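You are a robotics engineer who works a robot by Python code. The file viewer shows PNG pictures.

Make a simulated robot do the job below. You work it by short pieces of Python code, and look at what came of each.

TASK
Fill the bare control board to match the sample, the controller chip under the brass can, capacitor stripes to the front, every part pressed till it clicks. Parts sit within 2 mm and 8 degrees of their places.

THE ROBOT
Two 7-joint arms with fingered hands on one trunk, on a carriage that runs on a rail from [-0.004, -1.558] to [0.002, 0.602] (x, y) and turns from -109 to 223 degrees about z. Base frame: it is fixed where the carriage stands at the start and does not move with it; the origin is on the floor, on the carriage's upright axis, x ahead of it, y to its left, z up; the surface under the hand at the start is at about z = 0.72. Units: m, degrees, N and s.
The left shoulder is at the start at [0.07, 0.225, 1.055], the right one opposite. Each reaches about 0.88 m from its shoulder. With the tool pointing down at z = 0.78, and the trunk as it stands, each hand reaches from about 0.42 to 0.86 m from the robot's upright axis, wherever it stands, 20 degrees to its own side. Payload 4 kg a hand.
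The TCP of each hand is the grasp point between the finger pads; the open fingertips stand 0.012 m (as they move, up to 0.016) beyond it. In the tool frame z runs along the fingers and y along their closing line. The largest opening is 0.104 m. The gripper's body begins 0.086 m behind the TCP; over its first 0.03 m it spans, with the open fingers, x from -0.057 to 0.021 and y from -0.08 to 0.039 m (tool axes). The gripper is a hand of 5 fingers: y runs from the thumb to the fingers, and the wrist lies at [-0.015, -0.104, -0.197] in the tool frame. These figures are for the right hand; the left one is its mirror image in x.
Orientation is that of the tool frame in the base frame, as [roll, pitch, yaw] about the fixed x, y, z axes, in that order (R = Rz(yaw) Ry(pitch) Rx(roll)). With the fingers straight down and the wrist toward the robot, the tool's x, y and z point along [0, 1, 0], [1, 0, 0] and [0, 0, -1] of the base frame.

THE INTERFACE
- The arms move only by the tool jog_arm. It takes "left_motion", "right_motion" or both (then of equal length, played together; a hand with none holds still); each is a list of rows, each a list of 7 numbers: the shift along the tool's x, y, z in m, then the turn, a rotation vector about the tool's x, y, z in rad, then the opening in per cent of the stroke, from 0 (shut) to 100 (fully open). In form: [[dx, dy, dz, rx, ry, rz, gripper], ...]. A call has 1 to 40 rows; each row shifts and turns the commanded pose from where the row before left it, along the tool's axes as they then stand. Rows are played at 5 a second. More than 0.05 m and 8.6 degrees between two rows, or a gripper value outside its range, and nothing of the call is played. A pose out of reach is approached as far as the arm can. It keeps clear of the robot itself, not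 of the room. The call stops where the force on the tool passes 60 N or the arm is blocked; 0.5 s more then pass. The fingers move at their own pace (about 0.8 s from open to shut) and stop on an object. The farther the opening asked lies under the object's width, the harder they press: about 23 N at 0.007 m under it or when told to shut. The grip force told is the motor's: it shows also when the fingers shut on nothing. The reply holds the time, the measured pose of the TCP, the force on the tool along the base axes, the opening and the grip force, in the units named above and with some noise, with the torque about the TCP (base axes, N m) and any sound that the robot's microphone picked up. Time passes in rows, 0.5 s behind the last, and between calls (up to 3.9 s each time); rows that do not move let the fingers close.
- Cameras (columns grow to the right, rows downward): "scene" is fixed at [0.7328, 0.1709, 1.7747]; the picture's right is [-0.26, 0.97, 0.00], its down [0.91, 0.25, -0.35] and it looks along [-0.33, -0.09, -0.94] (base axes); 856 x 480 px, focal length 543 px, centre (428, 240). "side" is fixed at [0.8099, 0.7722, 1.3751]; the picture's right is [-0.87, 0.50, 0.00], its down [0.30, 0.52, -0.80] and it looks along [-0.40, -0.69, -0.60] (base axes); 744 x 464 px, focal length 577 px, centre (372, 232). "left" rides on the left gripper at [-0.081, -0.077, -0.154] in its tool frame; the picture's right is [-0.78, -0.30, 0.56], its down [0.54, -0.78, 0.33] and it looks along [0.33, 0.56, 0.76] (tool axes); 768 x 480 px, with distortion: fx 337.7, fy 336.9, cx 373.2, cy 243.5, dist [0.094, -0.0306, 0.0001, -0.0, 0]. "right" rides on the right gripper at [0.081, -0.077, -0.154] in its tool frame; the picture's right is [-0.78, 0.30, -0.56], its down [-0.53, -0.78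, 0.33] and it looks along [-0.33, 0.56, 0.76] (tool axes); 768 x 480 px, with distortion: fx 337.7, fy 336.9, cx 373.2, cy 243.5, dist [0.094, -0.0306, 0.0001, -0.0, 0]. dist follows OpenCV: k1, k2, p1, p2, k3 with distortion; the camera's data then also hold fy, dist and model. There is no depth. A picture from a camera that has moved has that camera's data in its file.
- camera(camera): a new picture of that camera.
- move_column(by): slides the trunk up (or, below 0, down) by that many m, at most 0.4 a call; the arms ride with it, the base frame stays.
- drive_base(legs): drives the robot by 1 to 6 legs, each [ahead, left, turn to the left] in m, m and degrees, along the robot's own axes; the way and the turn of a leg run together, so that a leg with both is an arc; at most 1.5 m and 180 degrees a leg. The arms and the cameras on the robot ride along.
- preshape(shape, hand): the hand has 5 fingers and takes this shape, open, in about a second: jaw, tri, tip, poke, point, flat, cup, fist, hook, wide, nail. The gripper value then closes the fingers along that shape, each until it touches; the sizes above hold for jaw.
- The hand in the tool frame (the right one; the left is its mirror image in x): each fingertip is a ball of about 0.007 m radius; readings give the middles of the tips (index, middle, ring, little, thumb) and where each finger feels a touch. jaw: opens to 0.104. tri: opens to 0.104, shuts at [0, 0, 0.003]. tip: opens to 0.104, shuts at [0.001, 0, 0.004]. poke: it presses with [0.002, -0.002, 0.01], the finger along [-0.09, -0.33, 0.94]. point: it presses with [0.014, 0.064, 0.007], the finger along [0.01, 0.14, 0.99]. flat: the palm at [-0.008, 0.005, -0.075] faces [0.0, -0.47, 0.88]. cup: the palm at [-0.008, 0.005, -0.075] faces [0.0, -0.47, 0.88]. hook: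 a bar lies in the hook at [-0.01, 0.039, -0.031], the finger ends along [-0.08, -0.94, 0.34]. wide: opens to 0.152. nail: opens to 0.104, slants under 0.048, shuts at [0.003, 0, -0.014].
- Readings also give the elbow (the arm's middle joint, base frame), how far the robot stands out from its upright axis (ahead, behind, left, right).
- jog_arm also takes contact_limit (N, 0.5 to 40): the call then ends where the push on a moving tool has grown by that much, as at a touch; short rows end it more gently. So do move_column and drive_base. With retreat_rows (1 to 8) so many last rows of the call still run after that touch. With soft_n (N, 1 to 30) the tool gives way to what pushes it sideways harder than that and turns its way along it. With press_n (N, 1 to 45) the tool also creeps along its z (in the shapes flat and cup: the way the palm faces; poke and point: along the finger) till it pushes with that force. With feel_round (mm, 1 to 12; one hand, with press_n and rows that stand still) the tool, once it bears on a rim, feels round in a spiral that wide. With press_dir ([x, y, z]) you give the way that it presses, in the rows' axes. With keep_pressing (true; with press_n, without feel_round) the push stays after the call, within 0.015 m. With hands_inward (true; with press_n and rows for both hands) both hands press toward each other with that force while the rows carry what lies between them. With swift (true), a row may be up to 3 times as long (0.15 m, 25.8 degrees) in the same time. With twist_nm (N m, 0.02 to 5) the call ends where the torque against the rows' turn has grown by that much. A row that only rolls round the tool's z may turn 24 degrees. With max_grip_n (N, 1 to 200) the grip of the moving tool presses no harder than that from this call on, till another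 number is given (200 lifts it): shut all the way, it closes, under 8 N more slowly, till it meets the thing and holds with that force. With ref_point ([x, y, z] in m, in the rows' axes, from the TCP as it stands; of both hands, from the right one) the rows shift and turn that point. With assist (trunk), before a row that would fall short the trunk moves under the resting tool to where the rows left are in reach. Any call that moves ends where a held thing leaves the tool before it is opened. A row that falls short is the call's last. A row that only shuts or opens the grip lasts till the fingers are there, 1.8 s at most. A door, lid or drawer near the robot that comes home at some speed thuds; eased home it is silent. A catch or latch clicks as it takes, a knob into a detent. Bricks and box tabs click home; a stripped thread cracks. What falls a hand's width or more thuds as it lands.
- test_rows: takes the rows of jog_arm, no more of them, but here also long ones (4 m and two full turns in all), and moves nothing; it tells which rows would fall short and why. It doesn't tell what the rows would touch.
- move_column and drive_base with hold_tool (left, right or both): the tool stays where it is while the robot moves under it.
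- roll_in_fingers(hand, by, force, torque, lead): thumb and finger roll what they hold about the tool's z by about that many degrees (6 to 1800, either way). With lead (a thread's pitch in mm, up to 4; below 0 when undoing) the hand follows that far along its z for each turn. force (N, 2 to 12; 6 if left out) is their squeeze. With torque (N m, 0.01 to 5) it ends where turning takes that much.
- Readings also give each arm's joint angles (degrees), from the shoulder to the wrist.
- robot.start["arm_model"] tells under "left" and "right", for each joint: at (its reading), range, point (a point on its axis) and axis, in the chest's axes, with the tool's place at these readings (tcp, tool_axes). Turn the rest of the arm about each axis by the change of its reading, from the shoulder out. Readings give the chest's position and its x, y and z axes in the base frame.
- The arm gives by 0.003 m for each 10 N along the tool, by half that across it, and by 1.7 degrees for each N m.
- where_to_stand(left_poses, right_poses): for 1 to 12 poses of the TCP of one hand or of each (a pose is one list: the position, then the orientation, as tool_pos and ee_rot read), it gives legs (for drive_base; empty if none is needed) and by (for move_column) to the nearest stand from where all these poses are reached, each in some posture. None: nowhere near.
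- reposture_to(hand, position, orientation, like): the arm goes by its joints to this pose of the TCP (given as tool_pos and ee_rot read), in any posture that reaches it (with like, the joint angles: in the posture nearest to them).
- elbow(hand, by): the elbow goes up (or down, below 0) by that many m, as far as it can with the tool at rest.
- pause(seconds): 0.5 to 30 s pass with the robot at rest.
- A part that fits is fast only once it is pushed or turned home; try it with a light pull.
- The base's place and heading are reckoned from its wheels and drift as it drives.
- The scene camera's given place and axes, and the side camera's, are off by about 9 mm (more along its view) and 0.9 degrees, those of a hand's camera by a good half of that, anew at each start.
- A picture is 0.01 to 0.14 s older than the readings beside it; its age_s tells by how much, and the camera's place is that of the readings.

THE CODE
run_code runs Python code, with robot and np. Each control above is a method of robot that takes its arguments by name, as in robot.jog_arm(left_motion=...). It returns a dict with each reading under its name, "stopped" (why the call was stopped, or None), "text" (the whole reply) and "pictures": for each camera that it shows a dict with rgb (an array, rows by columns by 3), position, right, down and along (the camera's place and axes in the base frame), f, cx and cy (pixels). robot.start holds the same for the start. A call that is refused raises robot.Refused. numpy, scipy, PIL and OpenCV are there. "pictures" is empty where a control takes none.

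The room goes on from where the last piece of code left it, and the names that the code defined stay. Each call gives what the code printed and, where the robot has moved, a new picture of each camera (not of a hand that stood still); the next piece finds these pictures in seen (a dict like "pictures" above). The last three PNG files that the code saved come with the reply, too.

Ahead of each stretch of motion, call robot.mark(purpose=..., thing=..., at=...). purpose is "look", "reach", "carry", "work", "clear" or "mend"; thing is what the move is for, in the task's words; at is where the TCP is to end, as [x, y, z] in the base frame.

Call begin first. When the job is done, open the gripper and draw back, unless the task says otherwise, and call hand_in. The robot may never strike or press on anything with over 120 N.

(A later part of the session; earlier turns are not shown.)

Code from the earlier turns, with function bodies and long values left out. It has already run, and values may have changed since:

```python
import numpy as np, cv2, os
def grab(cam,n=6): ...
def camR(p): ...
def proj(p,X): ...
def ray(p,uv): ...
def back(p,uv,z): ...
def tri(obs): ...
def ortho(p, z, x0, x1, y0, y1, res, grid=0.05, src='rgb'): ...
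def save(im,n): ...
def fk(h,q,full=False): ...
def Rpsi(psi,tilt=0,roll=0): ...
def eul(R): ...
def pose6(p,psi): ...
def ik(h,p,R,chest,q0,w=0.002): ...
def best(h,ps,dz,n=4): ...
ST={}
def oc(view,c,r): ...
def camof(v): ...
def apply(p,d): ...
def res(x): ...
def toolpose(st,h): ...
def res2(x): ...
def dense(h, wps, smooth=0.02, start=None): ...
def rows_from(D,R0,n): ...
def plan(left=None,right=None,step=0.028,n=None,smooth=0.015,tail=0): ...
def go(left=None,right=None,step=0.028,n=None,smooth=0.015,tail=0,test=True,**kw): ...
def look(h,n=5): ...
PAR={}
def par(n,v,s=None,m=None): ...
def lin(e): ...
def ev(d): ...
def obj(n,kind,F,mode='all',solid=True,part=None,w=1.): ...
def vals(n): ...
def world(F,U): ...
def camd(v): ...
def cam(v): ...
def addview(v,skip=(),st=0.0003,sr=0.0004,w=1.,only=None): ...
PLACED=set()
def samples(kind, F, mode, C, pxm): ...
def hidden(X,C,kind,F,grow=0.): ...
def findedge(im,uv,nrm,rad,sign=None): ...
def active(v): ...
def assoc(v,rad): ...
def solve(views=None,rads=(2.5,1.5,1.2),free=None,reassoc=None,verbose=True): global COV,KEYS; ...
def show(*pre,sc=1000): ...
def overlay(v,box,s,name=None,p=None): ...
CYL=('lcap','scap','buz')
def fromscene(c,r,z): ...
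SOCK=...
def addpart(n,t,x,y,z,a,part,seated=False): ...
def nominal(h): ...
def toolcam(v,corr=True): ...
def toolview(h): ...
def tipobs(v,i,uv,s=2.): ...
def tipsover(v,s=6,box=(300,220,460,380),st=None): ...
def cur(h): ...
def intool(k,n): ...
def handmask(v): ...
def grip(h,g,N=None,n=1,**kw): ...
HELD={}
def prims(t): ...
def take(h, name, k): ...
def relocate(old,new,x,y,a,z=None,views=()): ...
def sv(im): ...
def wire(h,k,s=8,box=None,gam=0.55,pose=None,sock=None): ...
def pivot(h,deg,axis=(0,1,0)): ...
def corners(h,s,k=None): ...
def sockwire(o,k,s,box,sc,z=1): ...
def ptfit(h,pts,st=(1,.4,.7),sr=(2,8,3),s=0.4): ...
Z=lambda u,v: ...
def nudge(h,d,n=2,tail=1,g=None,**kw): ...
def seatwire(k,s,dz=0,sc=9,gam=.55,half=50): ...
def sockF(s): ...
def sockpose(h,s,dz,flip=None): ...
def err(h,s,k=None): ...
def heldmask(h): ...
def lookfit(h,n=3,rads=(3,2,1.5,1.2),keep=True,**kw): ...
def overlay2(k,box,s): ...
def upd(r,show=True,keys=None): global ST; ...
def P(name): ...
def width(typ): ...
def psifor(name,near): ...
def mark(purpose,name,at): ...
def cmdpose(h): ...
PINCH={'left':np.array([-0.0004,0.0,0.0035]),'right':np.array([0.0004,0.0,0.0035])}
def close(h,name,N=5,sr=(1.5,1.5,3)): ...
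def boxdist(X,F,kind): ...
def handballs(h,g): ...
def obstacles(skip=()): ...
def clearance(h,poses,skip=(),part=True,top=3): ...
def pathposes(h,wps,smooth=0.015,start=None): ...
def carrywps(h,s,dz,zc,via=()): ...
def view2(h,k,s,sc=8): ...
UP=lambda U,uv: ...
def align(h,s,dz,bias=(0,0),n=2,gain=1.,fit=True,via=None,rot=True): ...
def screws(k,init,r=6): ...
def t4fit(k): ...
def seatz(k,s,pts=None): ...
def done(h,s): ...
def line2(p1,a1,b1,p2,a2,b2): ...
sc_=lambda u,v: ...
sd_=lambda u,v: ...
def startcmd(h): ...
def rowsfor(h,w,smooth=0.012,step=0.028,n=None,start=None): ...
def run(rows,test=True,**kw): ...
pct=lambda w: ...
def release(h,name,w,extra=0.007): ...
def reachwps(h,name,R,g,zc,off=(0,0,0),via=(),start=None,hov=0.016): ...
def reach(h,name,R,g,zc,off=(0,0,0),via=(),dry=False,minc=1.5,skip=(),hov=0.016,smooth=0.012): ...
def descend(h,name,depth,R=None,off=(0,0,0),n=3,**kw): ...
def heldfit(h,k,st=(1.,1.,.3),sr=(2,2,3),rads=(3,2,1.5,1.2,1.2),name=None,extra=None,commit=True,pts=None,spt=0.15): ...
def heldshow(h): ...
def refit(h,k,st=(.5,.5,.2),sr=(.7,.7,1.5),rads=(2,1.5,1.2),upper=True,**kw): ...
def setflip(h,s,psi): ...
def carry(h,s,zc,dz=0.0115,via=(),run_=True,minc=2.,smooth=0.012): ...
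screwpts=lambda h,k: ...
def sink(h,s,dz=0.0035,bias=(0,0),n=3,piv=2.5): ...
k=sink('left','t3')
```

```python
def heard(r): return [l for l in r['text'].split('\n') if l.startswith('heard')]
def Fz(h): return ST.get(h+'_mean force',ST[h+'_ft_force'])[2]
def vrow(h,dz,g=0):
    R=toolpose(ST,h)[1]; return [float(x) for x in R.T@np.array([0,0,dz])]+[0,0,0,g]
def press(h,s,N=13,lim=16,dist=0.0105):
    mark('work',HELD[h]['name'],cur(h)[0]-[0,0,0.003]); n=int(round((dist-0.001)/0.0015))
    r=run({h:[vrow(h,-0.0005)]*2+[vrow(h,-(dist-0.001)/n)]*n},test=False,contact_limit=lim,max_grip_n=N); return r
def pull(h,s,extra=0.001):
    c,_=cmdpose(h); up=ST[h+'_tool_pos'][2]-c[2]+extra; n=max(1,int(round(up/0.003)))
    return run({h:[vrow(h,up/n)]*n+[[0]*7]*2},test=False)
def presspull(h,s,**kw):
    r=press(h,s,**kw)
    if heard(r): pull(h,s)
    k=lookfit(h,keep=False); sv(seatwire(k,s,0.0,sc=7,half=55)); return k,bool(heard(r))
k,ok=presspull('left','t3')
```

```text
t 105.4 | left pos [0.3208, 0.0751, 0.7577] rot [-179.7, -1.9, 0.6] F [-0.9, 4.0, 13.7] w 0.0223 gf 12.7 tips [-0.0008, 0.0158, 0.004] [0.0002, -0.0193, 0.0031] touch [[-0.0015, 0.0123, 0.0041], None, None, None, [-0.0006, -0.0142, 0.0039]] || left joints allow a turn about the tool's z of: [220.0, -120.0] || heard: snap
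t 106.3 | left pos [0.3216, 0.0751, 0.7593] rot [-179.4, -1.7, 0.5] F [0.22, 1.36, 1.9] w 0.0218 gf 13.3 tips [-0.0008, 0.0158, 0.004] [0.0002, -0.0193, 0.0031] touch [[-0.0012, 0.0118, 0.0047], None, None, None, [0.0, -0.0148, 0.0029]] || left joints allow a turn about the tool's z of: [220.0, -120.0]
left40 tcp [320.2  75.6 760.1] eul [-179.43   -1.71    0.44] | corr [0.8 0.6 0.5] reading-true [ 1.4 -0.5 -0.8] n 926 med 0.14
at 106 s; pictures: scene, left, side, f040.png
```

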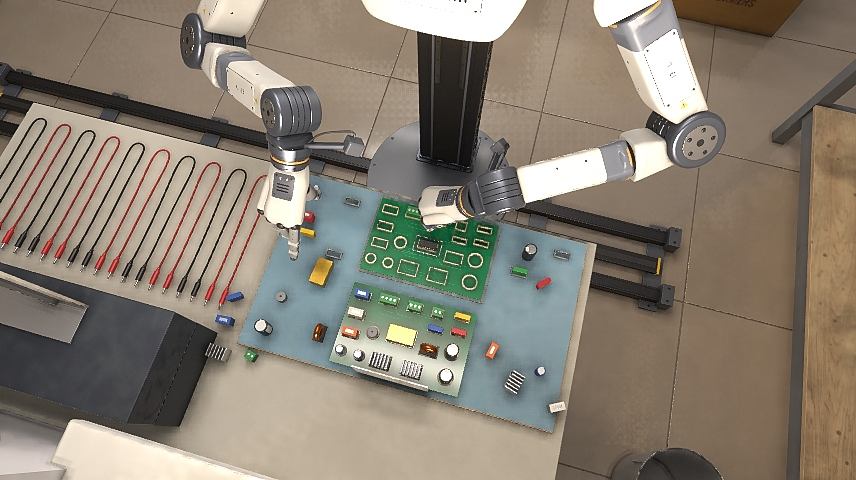

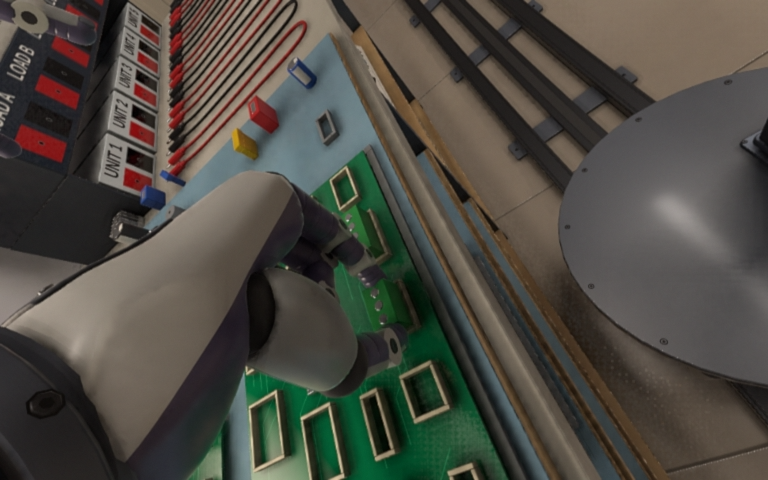

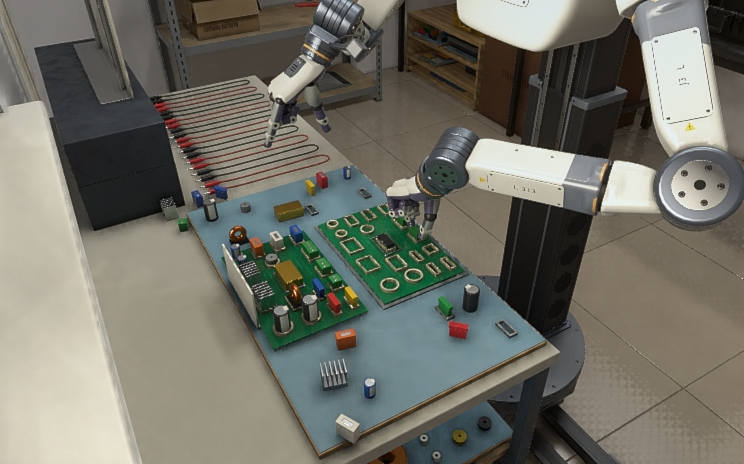

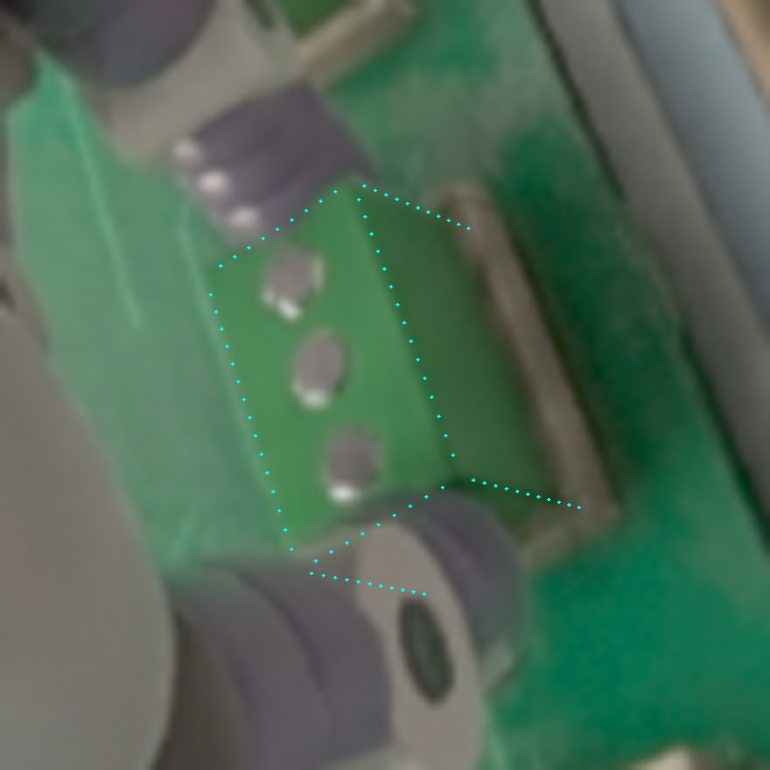

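```python
run({'left':[vrow('left',0.0016)]+[[0]*7]*2},test=False)
done('left','t3')
def pull(h,s,extra=0.0022):
    c,_=cmdpose(h); up=ST[h+'_tool_pos'][2]-c[2]+extra; n=max(1,int(round(up/0.003)))
    return run({h:[vrow(h,up/n)]*n+[[0]*7]*2},test=False)
PAR['tor.H']=0.005
keepP=set(PLACED); PLACED.update(SOCK)
for h,s,psi,dep in [('left','red',0,7),('left','white',0,7),('left','orange',0,7),('left','sc1',0,7),('left','sc2',0,7),('left','hs1',0,7),('left','hs2',0,7),('left','lcapA',-50,8),('left','lcapB',-50,8),('right','buz',0,5.5),('right','can',0,6),('right','t2',90,6),('right','yellow',0,7),('right','bluef',0,7),('right','bluer',0,7),('right','sc1',0,7),('right','sc2',0,7),('right','tor',0,-20),('right','hs1',0,7),('right','hs2',0,7),('right','lcapA',0,8),('right','lcapB',0,8)]:
    typ=SOCK[s][0]; F=sockF(s); R=Rpsi(psi); p=F[:3]+[0,0,PAR[typ+'.H']-dep/1000-0.001]-R@PINCH[h]; w=PAR[typ+'.L'] if abs(psi)==90 else (0.01 if typ=='tor' else width(typ))
    print(s,end=' '); clearance(h,[(p,R,w+0.006)],skip=['B_'+s,'B_chip'],top=4)
PLACED.clear(); PLACED.update(keepP)
```

```text
t 107.0 | left pos [0.3217, 0.0752, 0.7598] rot [-179.4, -1.7, 0.4] F [0.45, 0.16, -1.26] w 0.0217 gf 13.4 tips [-0.0008, 0.0158, 0.004] [0.0002, -0.0193, 0.0031] touch [[-0.0014, 0.0135, 0.0029], None, None, None, [0.0, -0.0131, 0.0036]] || left joints allow a turn about the tool's z of: [220.0, -120.0]
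red clearance left [(-8.9, 'B_lcapA', (0, 3)), (-1.0, 'B_yellow.top', (0, 7)), (2.5, 'B_yellow', (0, 6)), (16.9, 'mat', (0, 6))]
white clearance left [(-2.7, 'B_orange', (0, 2)), (2.1, 'B_bluer', (0, 7)), (18.0, 'mat', (0, 6)), (24.2, 'B_buz', (0, 0))]
orange clearance left [(-3.0, 'B_sc2', (0, 2)), (2.2, 'B_white', (0, 7)), (16.9, 'B_sc1', (0, 2)), (18.0, 'mat', (0, 6))]
sc1 clearance left [(8.3, 'B_orange', (0, 7)), (14.2, 'B_buz', (0, 6)), (15.1, 'B_hs2', (0, 13)), (18.1, 'mat', (0, 6))]
sc2 clearance left [(0.0, 'B_orange', (0, 7)), (18.1, 'mat', (0, 6)), (21.1, 'B_sc1', (0, 15)), (32.9, 'B_white', (0, 8))]
hs1 clearance left [(2.0, 'B_tor.ring', (0, 8)), (12.6, 'B_can', (0, 6)), (14.5, 'B_tor', (0, 6)), (23.8, 'mat', (0, 6))]
hs2 clearance left [(10.1, 'B_can', (0, 6)), (22.7, 'B_buz', (0, 6)), (23.8, 'mat', (0, 6)), (25.3, 'B_hs1', (0, 15))]
lcapA clearance left [(-1.2, 'B_tor.ring', (0, 1)), (13.5, 'B_red.top', (0, 6)), (17.7, 'B_lcapB', (0, 0)), (18.7, 'B_red', (0, 6))]
lcapB clearance left [(16.3, 'B_hs1', (0, 2)), (16.4, 'B_lcapA', (0, 8)), (33.3, 'mat', (0, 6)), (40.2, 'B_tor.ring', (0, 6))]
buz clearance right [(-0.4, 'B_hs2', (0, 3)), (6.7, 'B_sc1', (0, 2)), (9.4, 'mat', (0, 6)), (12.6, 'B_orange', (0, 15))]
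can clearance right [(5.0, 'B_hs2', (0, 2)), (6.7, 'B_hs1', (0, 3)), (13.9, 'mat', (0, 6)), (14.7, 'B_t3', (0, 8))]
t2 clearance right [(-5.4, 'B_yellow.top', (0, 2)), (1.8, 'B_t3', (0, 7)), (2.3, 'B_yellow', (0, 2)), (13.1, 'mat', (0, 6))]
yellow clearance right [(-3.0, 'B_red.top', (0, 2)), (1.8, 'B_red', (0, 1)), (15.8, 'B_lcapA', (0, 4)), (16.9, 'mat', (0, 6))]
bluef clearance right [(-2.9, 'B_tor.ring', (0, 3)), (0.3, 'B_t2', (0, 6)), (12.6, 'B_tor', (0, 0)), (14.4, 'B_lcapA', (0, 4))]
bluer clearance right [(-2.7, 'B_white', (0, 2)), (18.0, 'mat', (0, 6)), (27.8, 'B_t4', (0, 6)), (31.4, 'B_orange', (0, 3))]
sc1 clearance right [(7.6, 'B_orange', (0, 7)), (14.5, 'B_buz', (0, 6)), (18.1, 'B_hs2', (0, 6)), (18.1, 'mat', (0, 6))]
sc2 clearance right [(0.0, 'B_orange', (0, 7)), (18.1, 'mat', (0, 6)), (25.3, 'B_sc1', (0, 6)), (32.9, 'B_white', (0, 8))]
tor clearance right [(3.2, 'B_hs1', (0, 2)), (11.1, 'B_bluef.top', (0, 7)), (13.8, 'B_bluef', (0, 6)), (19.1, 'B_lcapB', (0, 3))]
hs1 clearance right [(2.3, 'B_tor.ring', (0, 8)), (12.2, 'B_can', (0, 6)), (14.8, 'B_tor', (0, 6)), (23.8, 'mat', (0, 6))]
hs2 clearance right [(10.1, 'B_can', (0, 6)), (22.1, 'B_buz', (0, 6)), (23.8, 'mat', (0, 6)), (27.6, 'B_sc1', (0, 15))]
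lcapA clearance right [(-3.8, 'B_lcapB', (0, 2)), (6.2, 'B_red.top', (0, 6)), (12.9, 'B_red', (0, 6)), (20.1, 'B_bluef.top', (0, 6))]
lcapB clearance right [(1.4, 'B_lcapA', (0, 7)), (19.7, 'B_tor.ring', (0, 7)), (31.5, 'B_tor', (0, 6)), (33.0, 'S_yellow.top', (0, 2))]
at 107 s; pictures: scene, side
```

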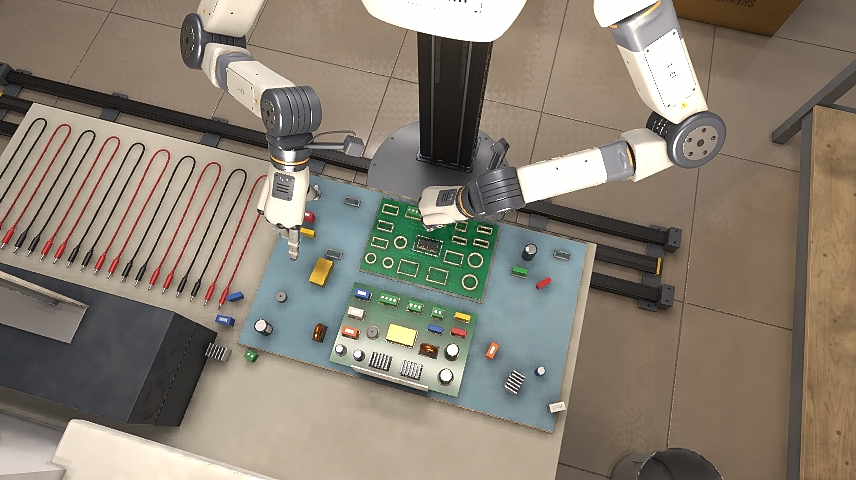

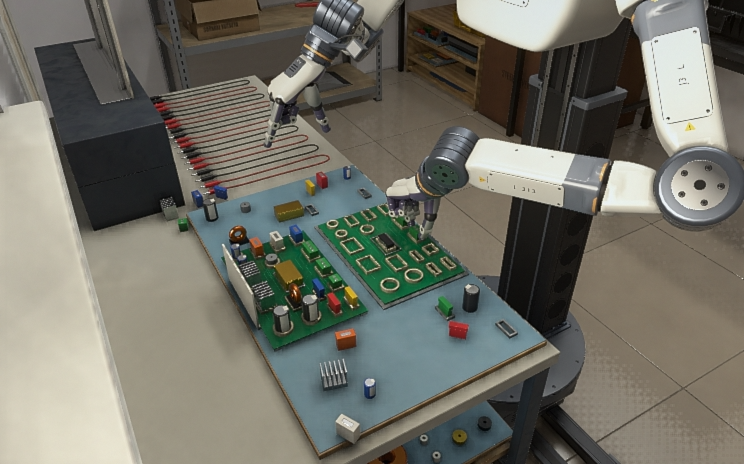

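```python
release('left','t3',0.026,0.005)
stL=startcmd('left'); stR=startcmd('right'); t,R0=stL
wL=[(t+[0,0,0.04],R0,None),((0.37,0.26,0.84),-35,None),((0.42,0.43,0.85),10,22)]
xy,zb,zt,a,typ=P('buz'); hv=np.r_[xy,zt+0.017]; g=pct(0.030)
wR=[(np.r_[xy*.7+stR[0][:2]*.3,0.82],0,g),(hv+[0,0,0.02],0,g),(hv,0,g)]
clearance('left',pathposes('left',wL,0.015,stL),skip=['B_t3']); clearance('right',pathposes('right',wR,0.015,stR))
rL=rowsfor('left',wL,0.015,start=stL,step=0.032); rR=rowsfor('right',wR,0.015,n=len(rL),start=stR); print(len(rL))
mark('reach','buz',hv); run({'left':rL+[[0]*6+[22]],'right':rR+[[0]*6+[g]]},max_grip_n=5)
k=lookfit('right'); print(intool(k,'P_buz')); show('right.','buz.','p_buz'); sv(overlay(k,(100,60,470,430),4)); sv(tipsover(k,6,(290,220,450,380)))
```

```text
t 108.5 | left pos [0.3208, 0.075, 0.7616] rot [-179.3, -1.7, 0.4] F [-0.04, 0.2, -0.3] w 0.0303 gf 0.0 tips [-0.0001, 0.0228, 0.0042] [0.0001, -0.0235, 0.003] touch None || left joints allow a turn about the tool's z of: [220.0, -120.0]
clearance left [(-0.6, 'B_t4', (0, 2)), (15.6, 'mat', (0, 0)), (41.7, 'B_chip', (0, 15))]
clearance right [(10.8, 'P_buz', (50, 0)), (14.9, 'P_lcapR', (50, 2)), (21.6, 'mat', (50, 6))]
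18
Traceback (most recent call last):
  File "code65", line 9, in <module>
    mark('reach','buz',hv); run({'left':rL+[[0]*6+[22]],'right':rR+[[0]*6+[g]]},max_grip_n=5)
                            ~~~^^^^^^^^^^^^^^^^^^^^^^^^^^^^^^^^^^^^^^^^^^^^^^^^^^^^^^^^^^^^^^
  File "code57", line 14, in run
    r=robot.jog_arm(**m,**kw)
Refused: row 8 steps farther than a row can; nothing moved
at 109 s; pictures: scene, left, side
```

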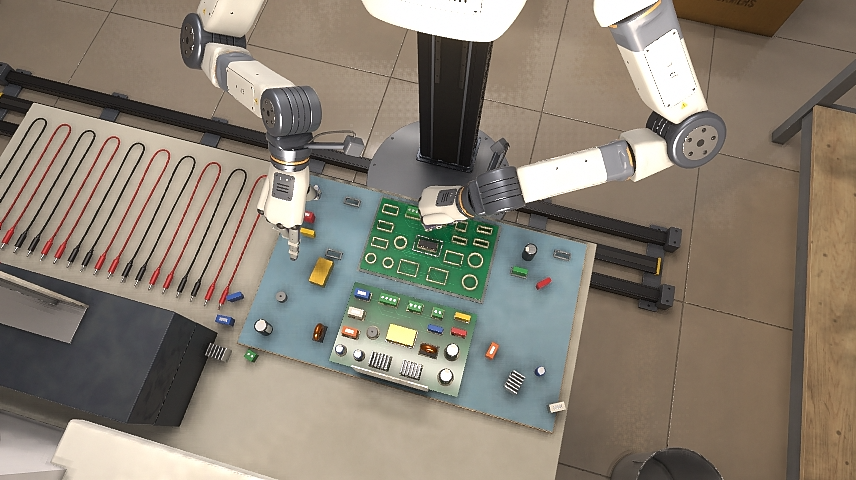

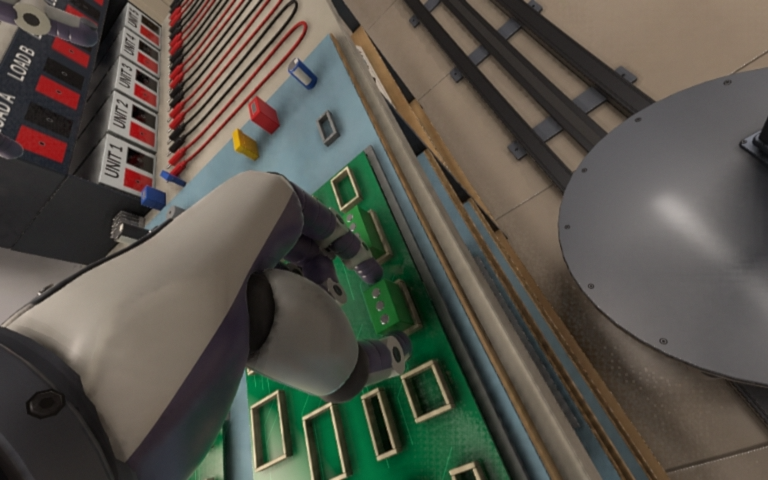

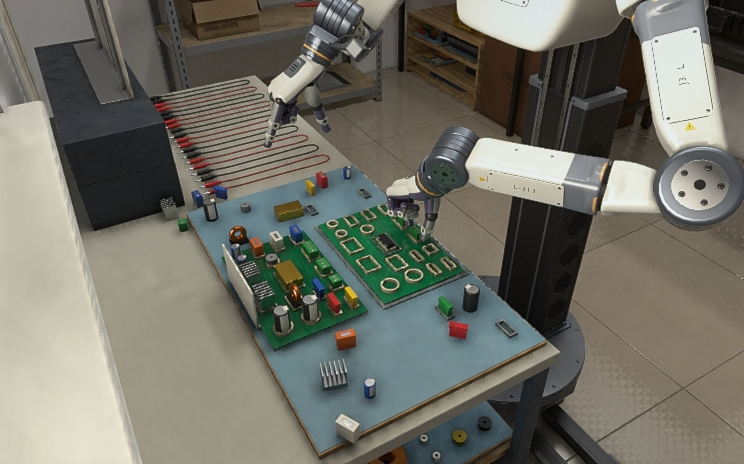

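```python
rL=rowsfor('left',wL,0.015,start=stL,step=0.028); rR=rowsfor('right',wR,0.015,n=len(rL),start=stR); print(len(rL))
mark('reach','buz',hv); run({'left':rL+[[0]*6+[22]],'right':rR+[[0]*6+[g]]},max_grip_n=5)
k=lookfit('right'); print(intool(k,'P_buz')); show('right.','buz.','p_buz'); sv(overlay(k,(100,60,470,430),4)); sv(tipsover(k,6,(290,220,450,380)))
```

```text
21
t 113.3 | left pos [0.4216, 0.4305, 0.848] rot [-179.9, 0.5, 99.6] F [-1.5, 0.5, -0.7] w 0.0205 gf 0.1 tips [-0.0005, 0.0186, 0.0039] [0.0007, -0.0186, 0.0045] touch None | right pos [0.5569, -0.1813, 0.7676] rot [180.0, 0.0, 90.0] F [-0.9, -0.2, 0.0] w 0.0312 gf 0.0 tips [0.0011, 0.0217, 0.0041] [-0.0003, -0.0229, 0.003] touch None || left joints allow a turn about the tool's z of: [110.0, -80.0] || right joints allow a turn about the tool's z of: [170.0, -190.0]
right2 tcp [ 558.7 -180.5  766.9] eul [ 1.7995e+02 -2.0000e-02  9.0130e+01] | corr [-1.1 -0.8 -0.3] reading-true [-1.8 -0.8  0.7] n 482 med 0.3
(array([-1.9, -1.1, 16.8]), np.float64(-90.1))
right.m0=3.3~0.6; right.m1=7.7~0.5; right.m2=7.1~0.7; right.m3=-3.8~0.9; right.m4=-2.1~0.9; right.m5=-15.5~0.9; buz.L=19.3~0.1; buz.H=15.5~0.1; buz.gl=1.0~0.1; p_buz.x=557.6~0.4; p_buz.y=-182.4~0.4
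at 113 s; pictures: scene, right, left, side, f041.png, f042.png
```

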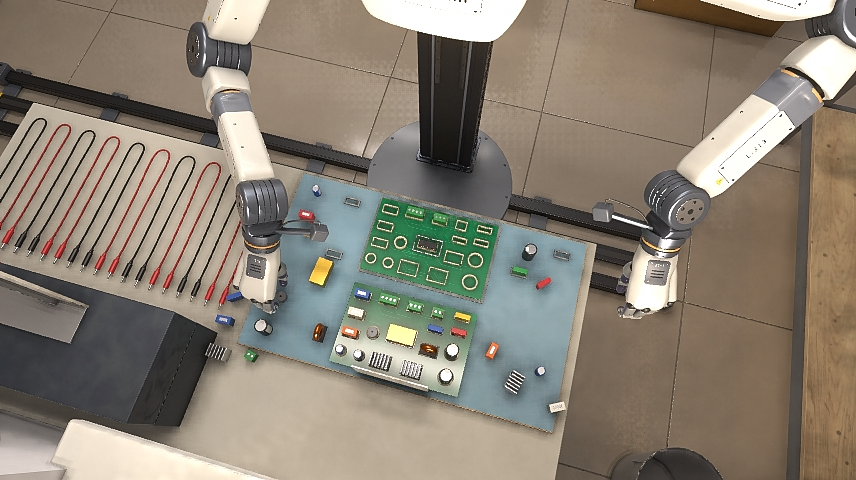

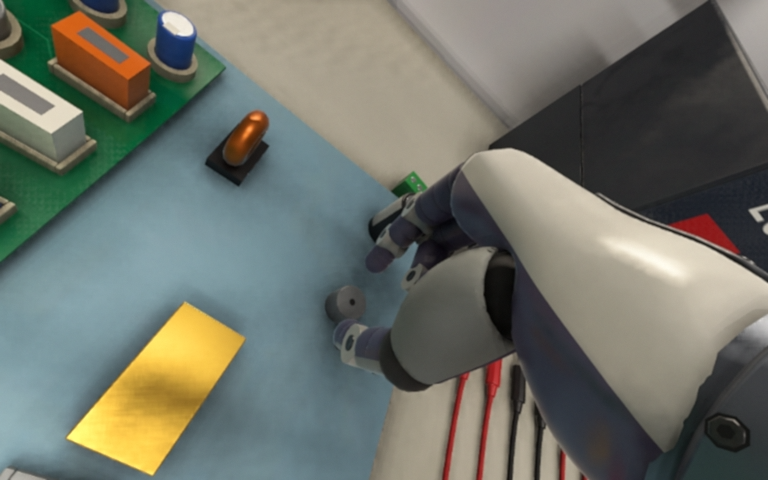

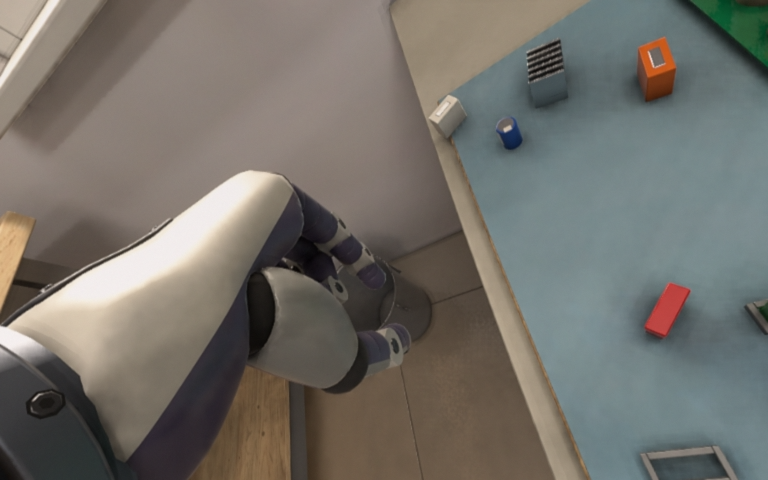

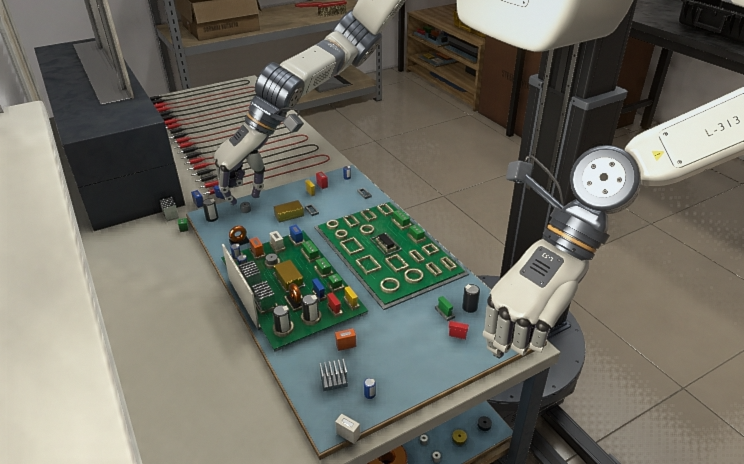

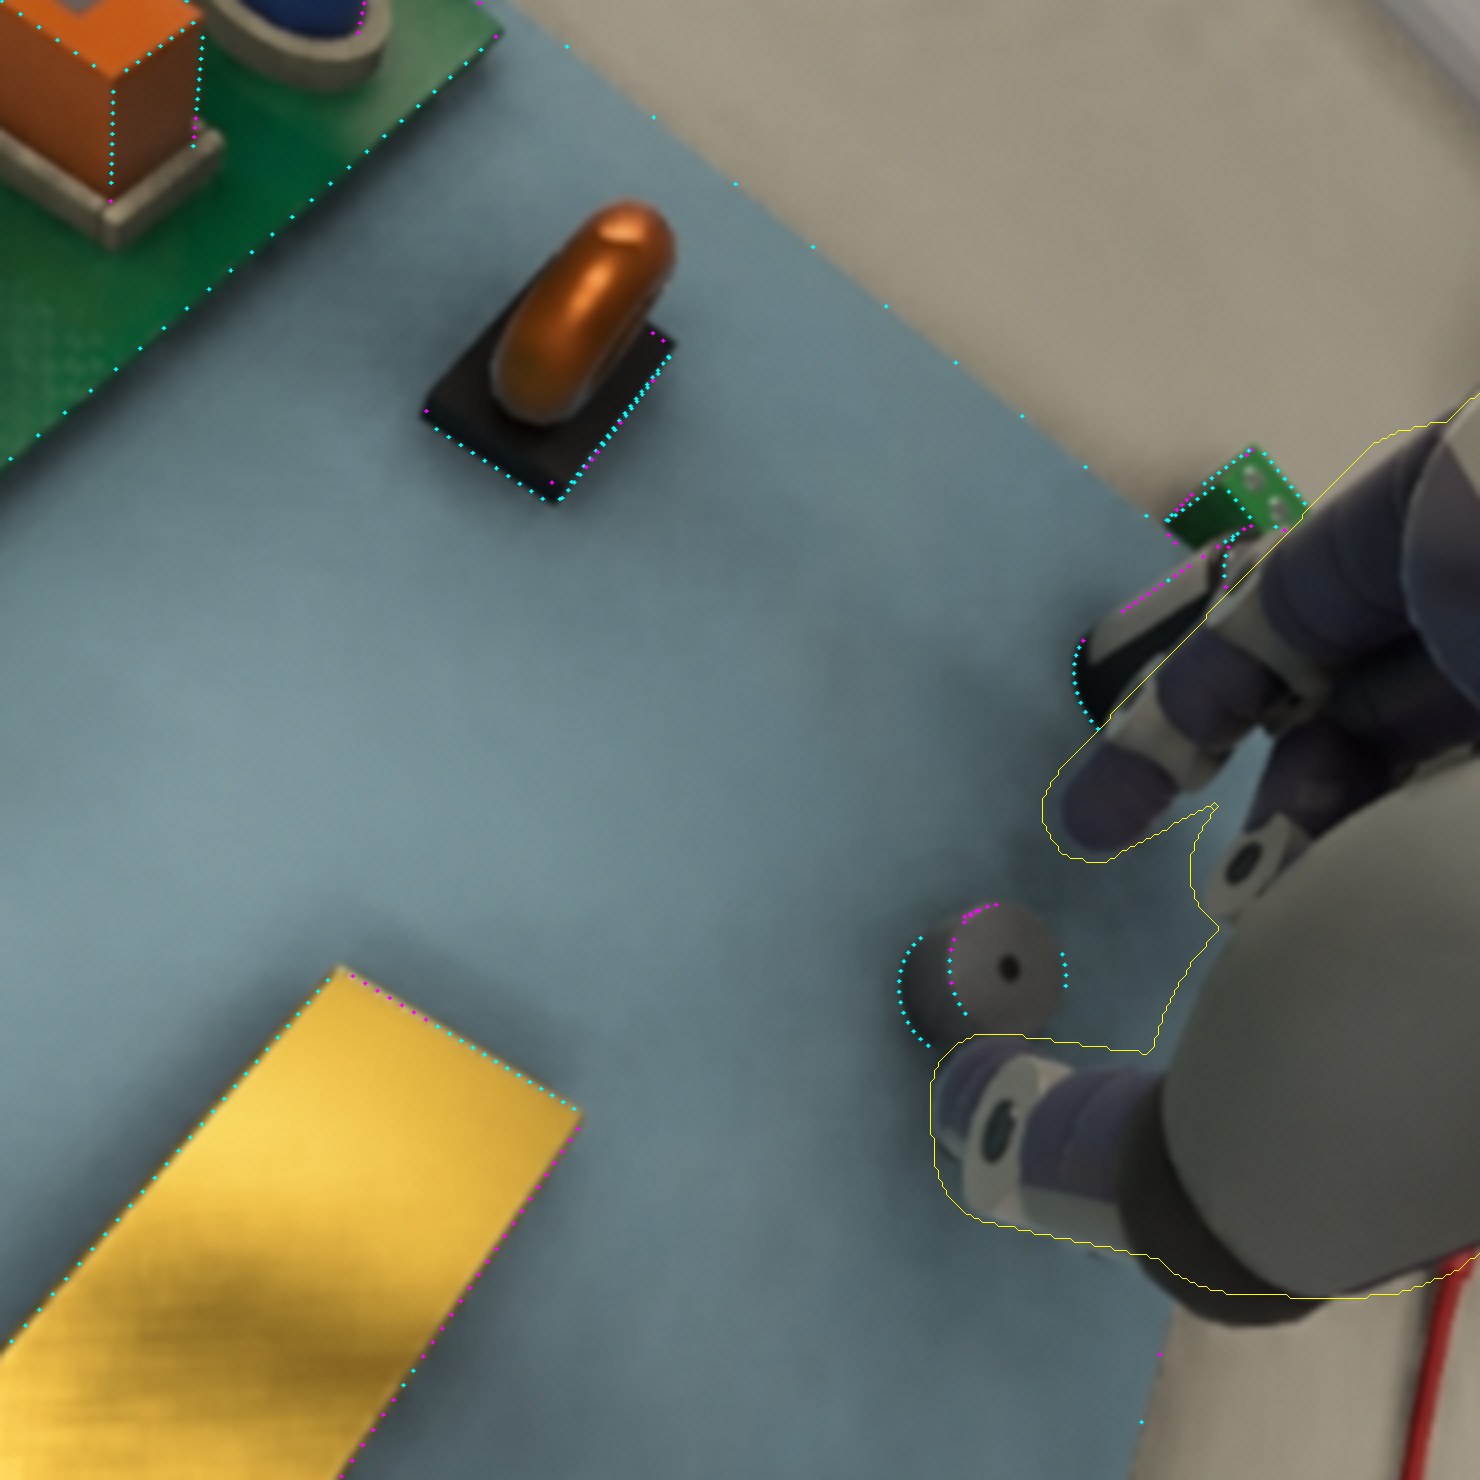

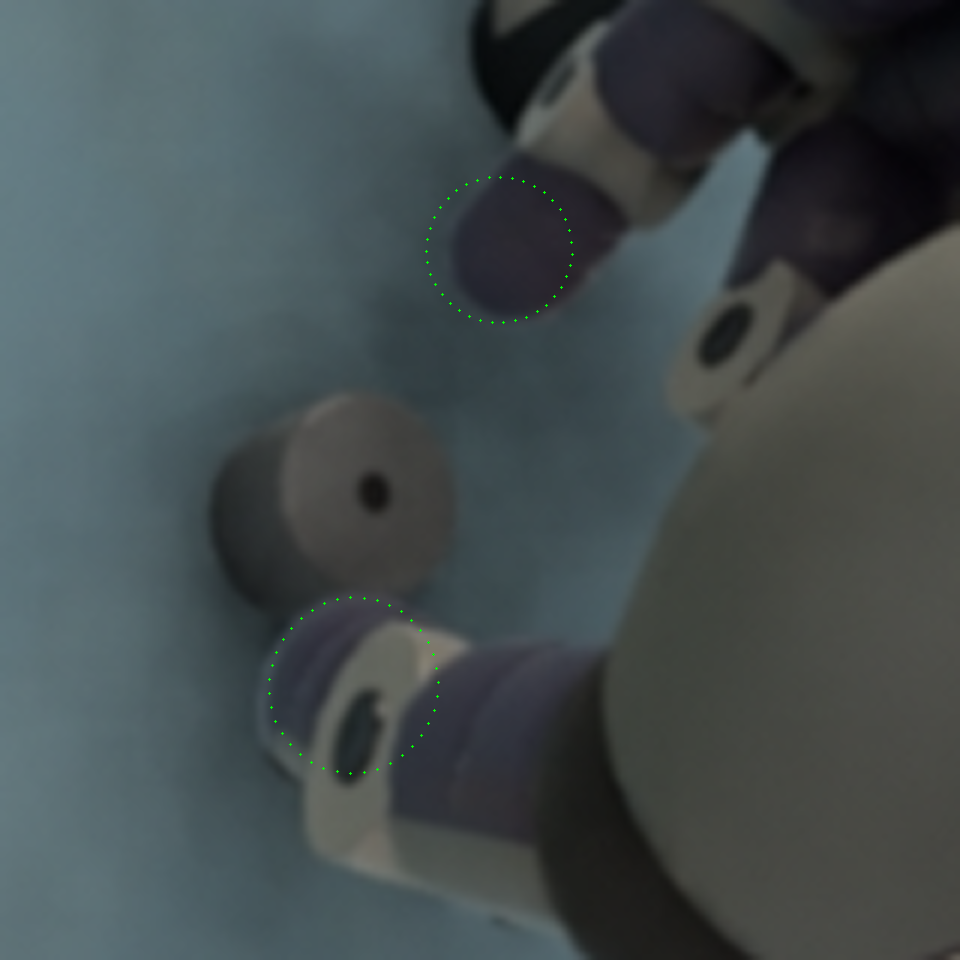

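```python
tipobs(k,0,(375.7,261.2),1.5); tipobs(k,4,(348.2,334.5),1.5); solve(rads=(1.2,),reassoc=[k],verbose=False); show('right.')
def tipxy(h,uv,z):
    p=toolview(h); d=ray(p,uv); return np.round((p['position']+d*(z-p['position'][2])/d[2])*1000,1)
print(tipxy('right',(375.7,261.2),.0041),tipxy('right',(348.2,334.5),.003),'left',tipxy('left',(371.7,271.7),.0038),tipxy('left',(397.7,345.7),.0026))
PINCH['right']=np.array([0.0,0.0,0.0035])
descend('right','buz',0.006,R=Rpsi(0)); k=lookfit('right',keep=False); print(intool(k,'P_buz')); sv(overlay2(k,(290,220,430,360),6))
```

```text
right.m0=3.0~0.4; right.m1=7.6~0.4; right.m2=7.4~0.7; right.m3=-3.9~0.9; right.m4=-2.3~0.9; right.m5=-15.7~0.8
[-0.3 22.7  4.1] [  0.  -23.4   3. ] left [ 0.4 23.7  3.8] [ -0.  -23.1   2.6]
clearance right [(1.7, 'mat', (50, 6)), (10.5, 'P_lcapR', (50, 4)), (35.8, 'P_can', (50, 8))]
t 114.3 | right pos [0.5572, -0.1849, 0.7465] rot [180.0, -0.1, 89.9] F [-0.1, 0.4, 0.6] w 0.0312 gf 0.0 tips [0.0011, 0.0217, 0.0041] [-0.0003, -0.0229, 0.003] touch None || right joints allow a turn about the tool's z of: [170.0, -190.0]
right3 tcp [ 558.4 -183.4  747.4] eul [ 1.7995e+02 -5.0000e-02  9.0140e+01] | corr [ 2.   0.7 -0.8] reading-true [-1.2 -1.5 -0.9] n 473 med 0.24
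(array([ 1.1, -0.6, -2.3]), np.float64(-90.1))
at 114 s; pictures: scene, right, side, f043.png
```

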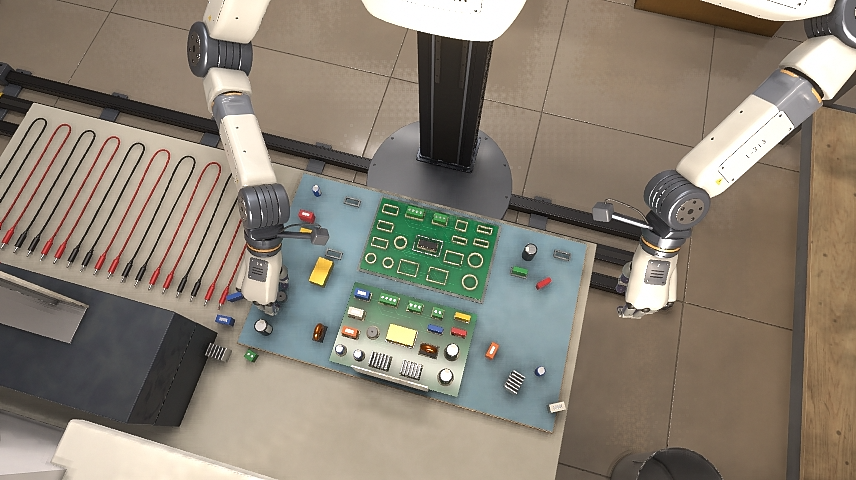

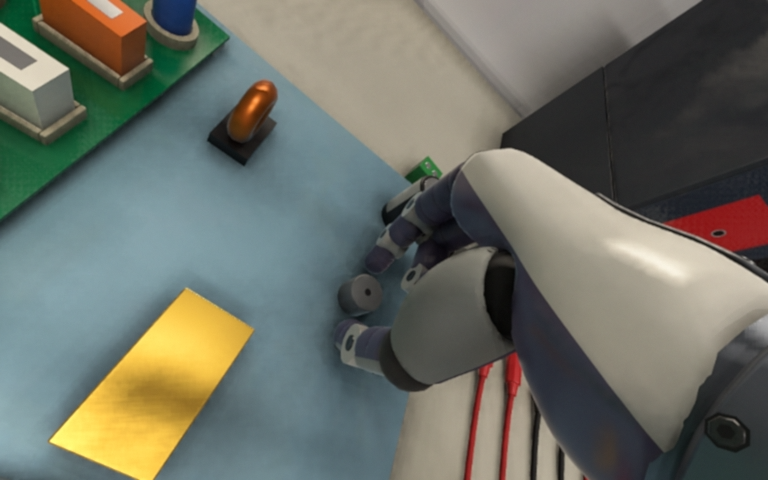

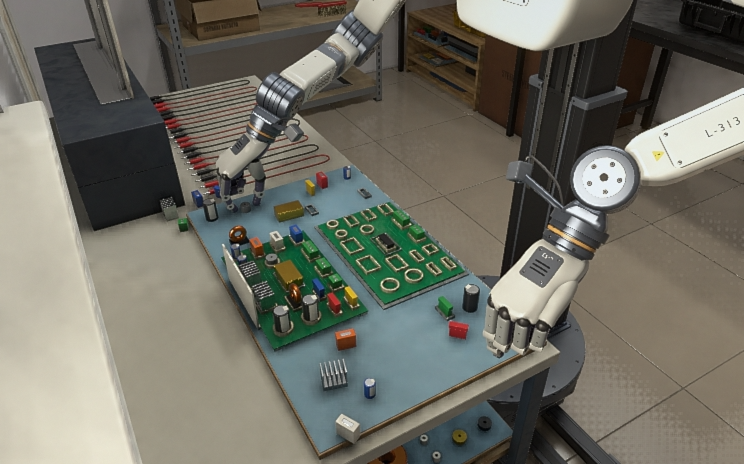

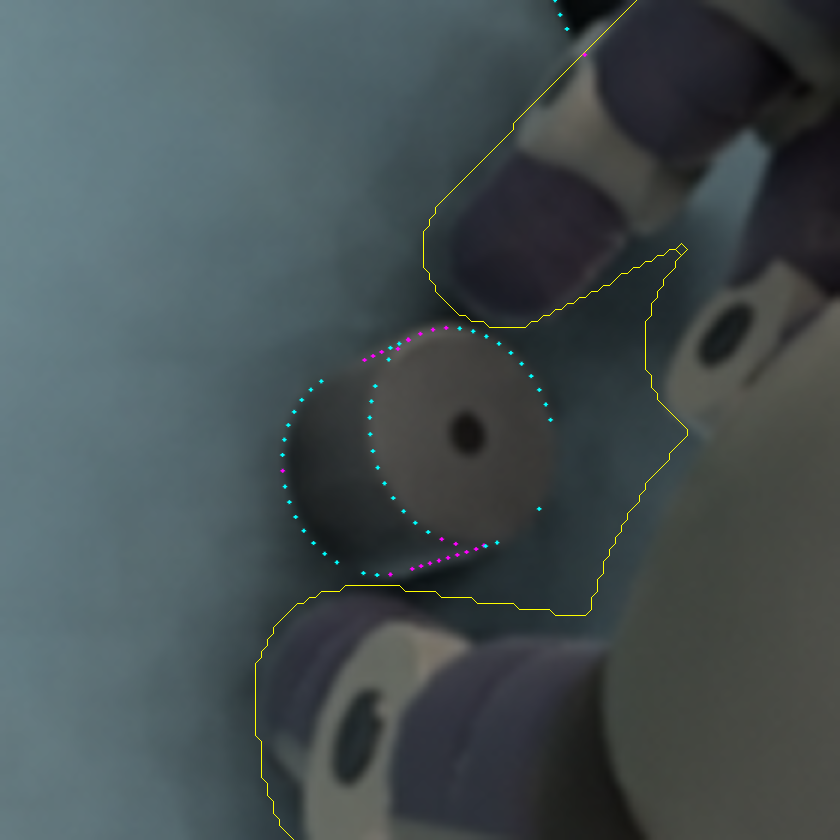

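```python
def shut(h,name,k,N=5,sr=(1.5,1.5,3)):
    take(h,name,k); grip(h,0,N); k=lookfit(h,keep=False); sv(heldfit(h,k,st=(1,1.5,.2),sr=sr if HELD[h]['typ'] not in CYL else (sr[0],sr[1],.01))); return k
k=shut('right','buz',k)
```

```text
held buz bottom [ 1.09 -0.65 13.18] tilt about x,y [ 0. -0.] yaw -0.0
t 115.8 | right pos [0.5572, -0.1849, 0.7467] rot [179.9, -0.1, 89.9] F [-0.03, 0.09, -0.04] w 0.0185 gf 5.2 tips [-0.0002, 0.0155, 0.0039] [-0.0006, -0.0139, 0.0025] touch [[0.0002, 0.0113, 0.0037], None, None, None, [0.0009, -0.0074, 0.0023]] || right joints allow a turn about the tool's z of: [170.0, -190.0]
right4 tcp [ 558.4 -183.4  747.7] eul [ 1.7993e+02 -6.0000e-02  9.0150e+01] | corr [ 2.   0.7 -0.7] reading-true [-1.2 -1.5 -1. ] n 409 med 0.22
heldfit d [ 0.02  1.82 -0.02] [ 0.4 -1.2  0. ] sd [0.12 0.18 0.2 ] [1.  0.8 0. ] n 63 med 0.23
held buz bottom [ 0.91  1.1  13.17] tilt about x,y [ 0.4 -1.2] yaw -0.0
at 116 s; pictures: scene, right, side, f044.png
```

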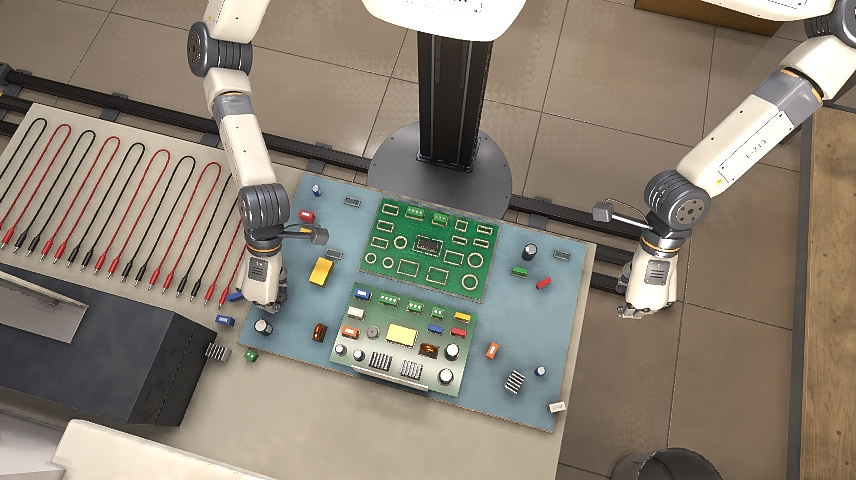

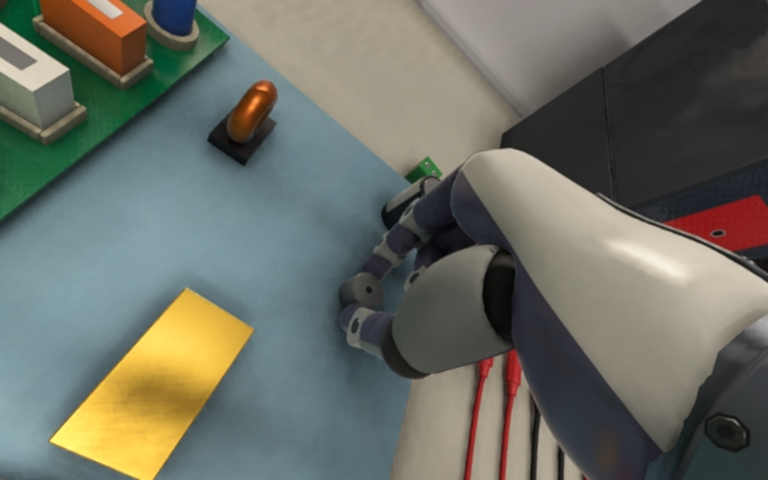

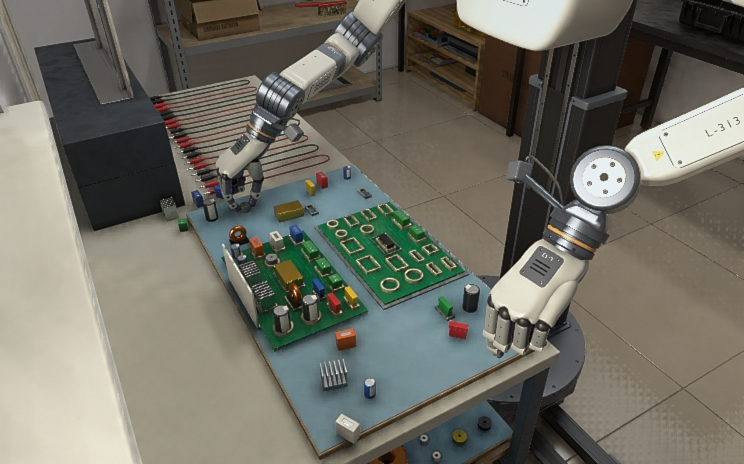

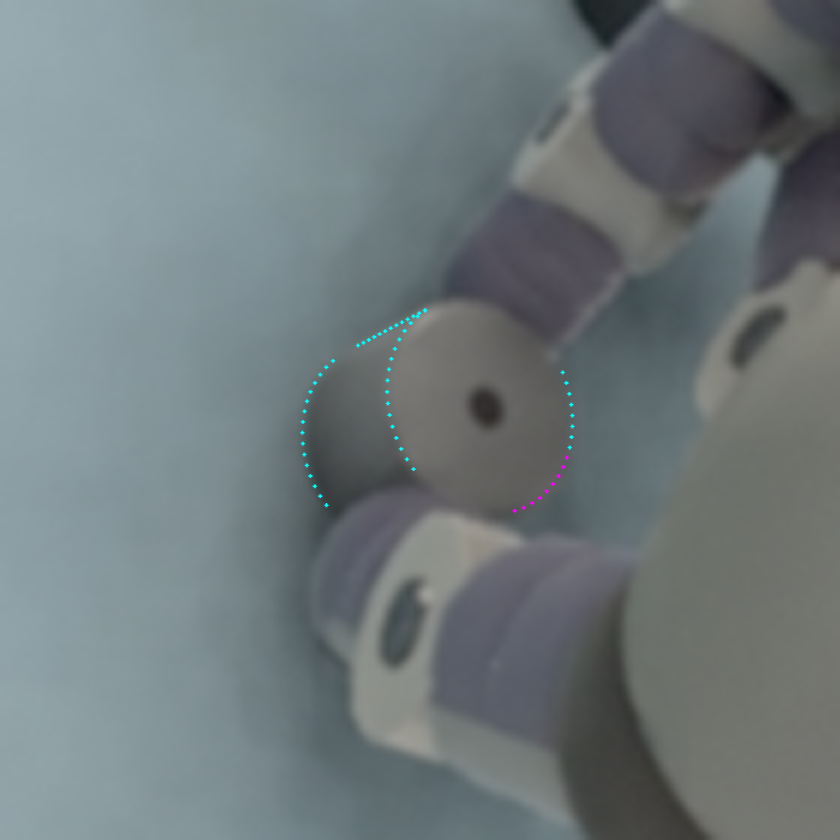

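```python
PAR['buz.L']=0.0197
def refit(h,k,st=(.5,.5,.2),sr=(.7,.7,1.5),rads=(2,1.5,1.2),upper=True,**kw):
    ex=UP if (HELD[h]['typ'] not in('fuse','tor') and upper) else None
    if HELD[h]['typ'] in CYL: sr=(sr[0],sr[1],.01)
    return heldfit(h,k,st=st,sr=sr,rads=rads,extra=ex,**kw)
k=carry('right','buz',0.781); show('right.','b_chip','b_t4','b_t3'); sv(overlay(k,(0,80,450,480),3))
```

```text
clearance right [(6.9, 'P_can', (12, 35)), (11.0, 'mat', (0, 33)), (18.8, 'P_lcapR', (0, 4))]
t 118.6 | right pos [0.3853, 0.0102, 0.7667] rot [179.8, -1.1, 89.9] F [0.2, 0.05, -0.18] w 0.0178 gf 4.6 tips [0.0013, 0.0162, 0.0047] [-0.0006, -0.0139, 0.0025] touch [[0.0011, 0.0118, 0.0043], None, None, None, [0.0003, -0.0077, 0.0033]] || right joints allow a turn about the tool's z of: [50.0, -270.0]
right5 tcp [387.5  10.9 766. ] eul [179.71  -1.2   89.9 ] | corr [ 0.2  0.2 -0. ] reading-true [-2.2 -0.7  0.7] n 2152 med 0.16
heldfit d [ 0.29 -0.15  0.01] [ 0.  -0.1 -0. ] sd [0.17 0.23 0.28] [0.6 0.6 0. ] n 41 med 0.19
held buz bottom [ 1.18  0.95 13.19] tilt about x,y [ 0.5 -1.3] yaw -0.0
>> buz: bottom - socket (mm) [ 0.07  1.1  10.78] rot [-0.1  0.2 -0. ]
right.m0=2.9~0.4; right.m1=7.5~0.3; right.m2=7.4~0.6; right.m3=-4.0~0.7; right.m4=-2.0~0.6; right.m5=-15.3~0.7; b_chip.z=-0.2~0.3; b_t4.z=0.6~0.2; b_t3.z=-0.2~0.5
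at 119 s; pictures: scene, right, side, f045.png, f046.png
```

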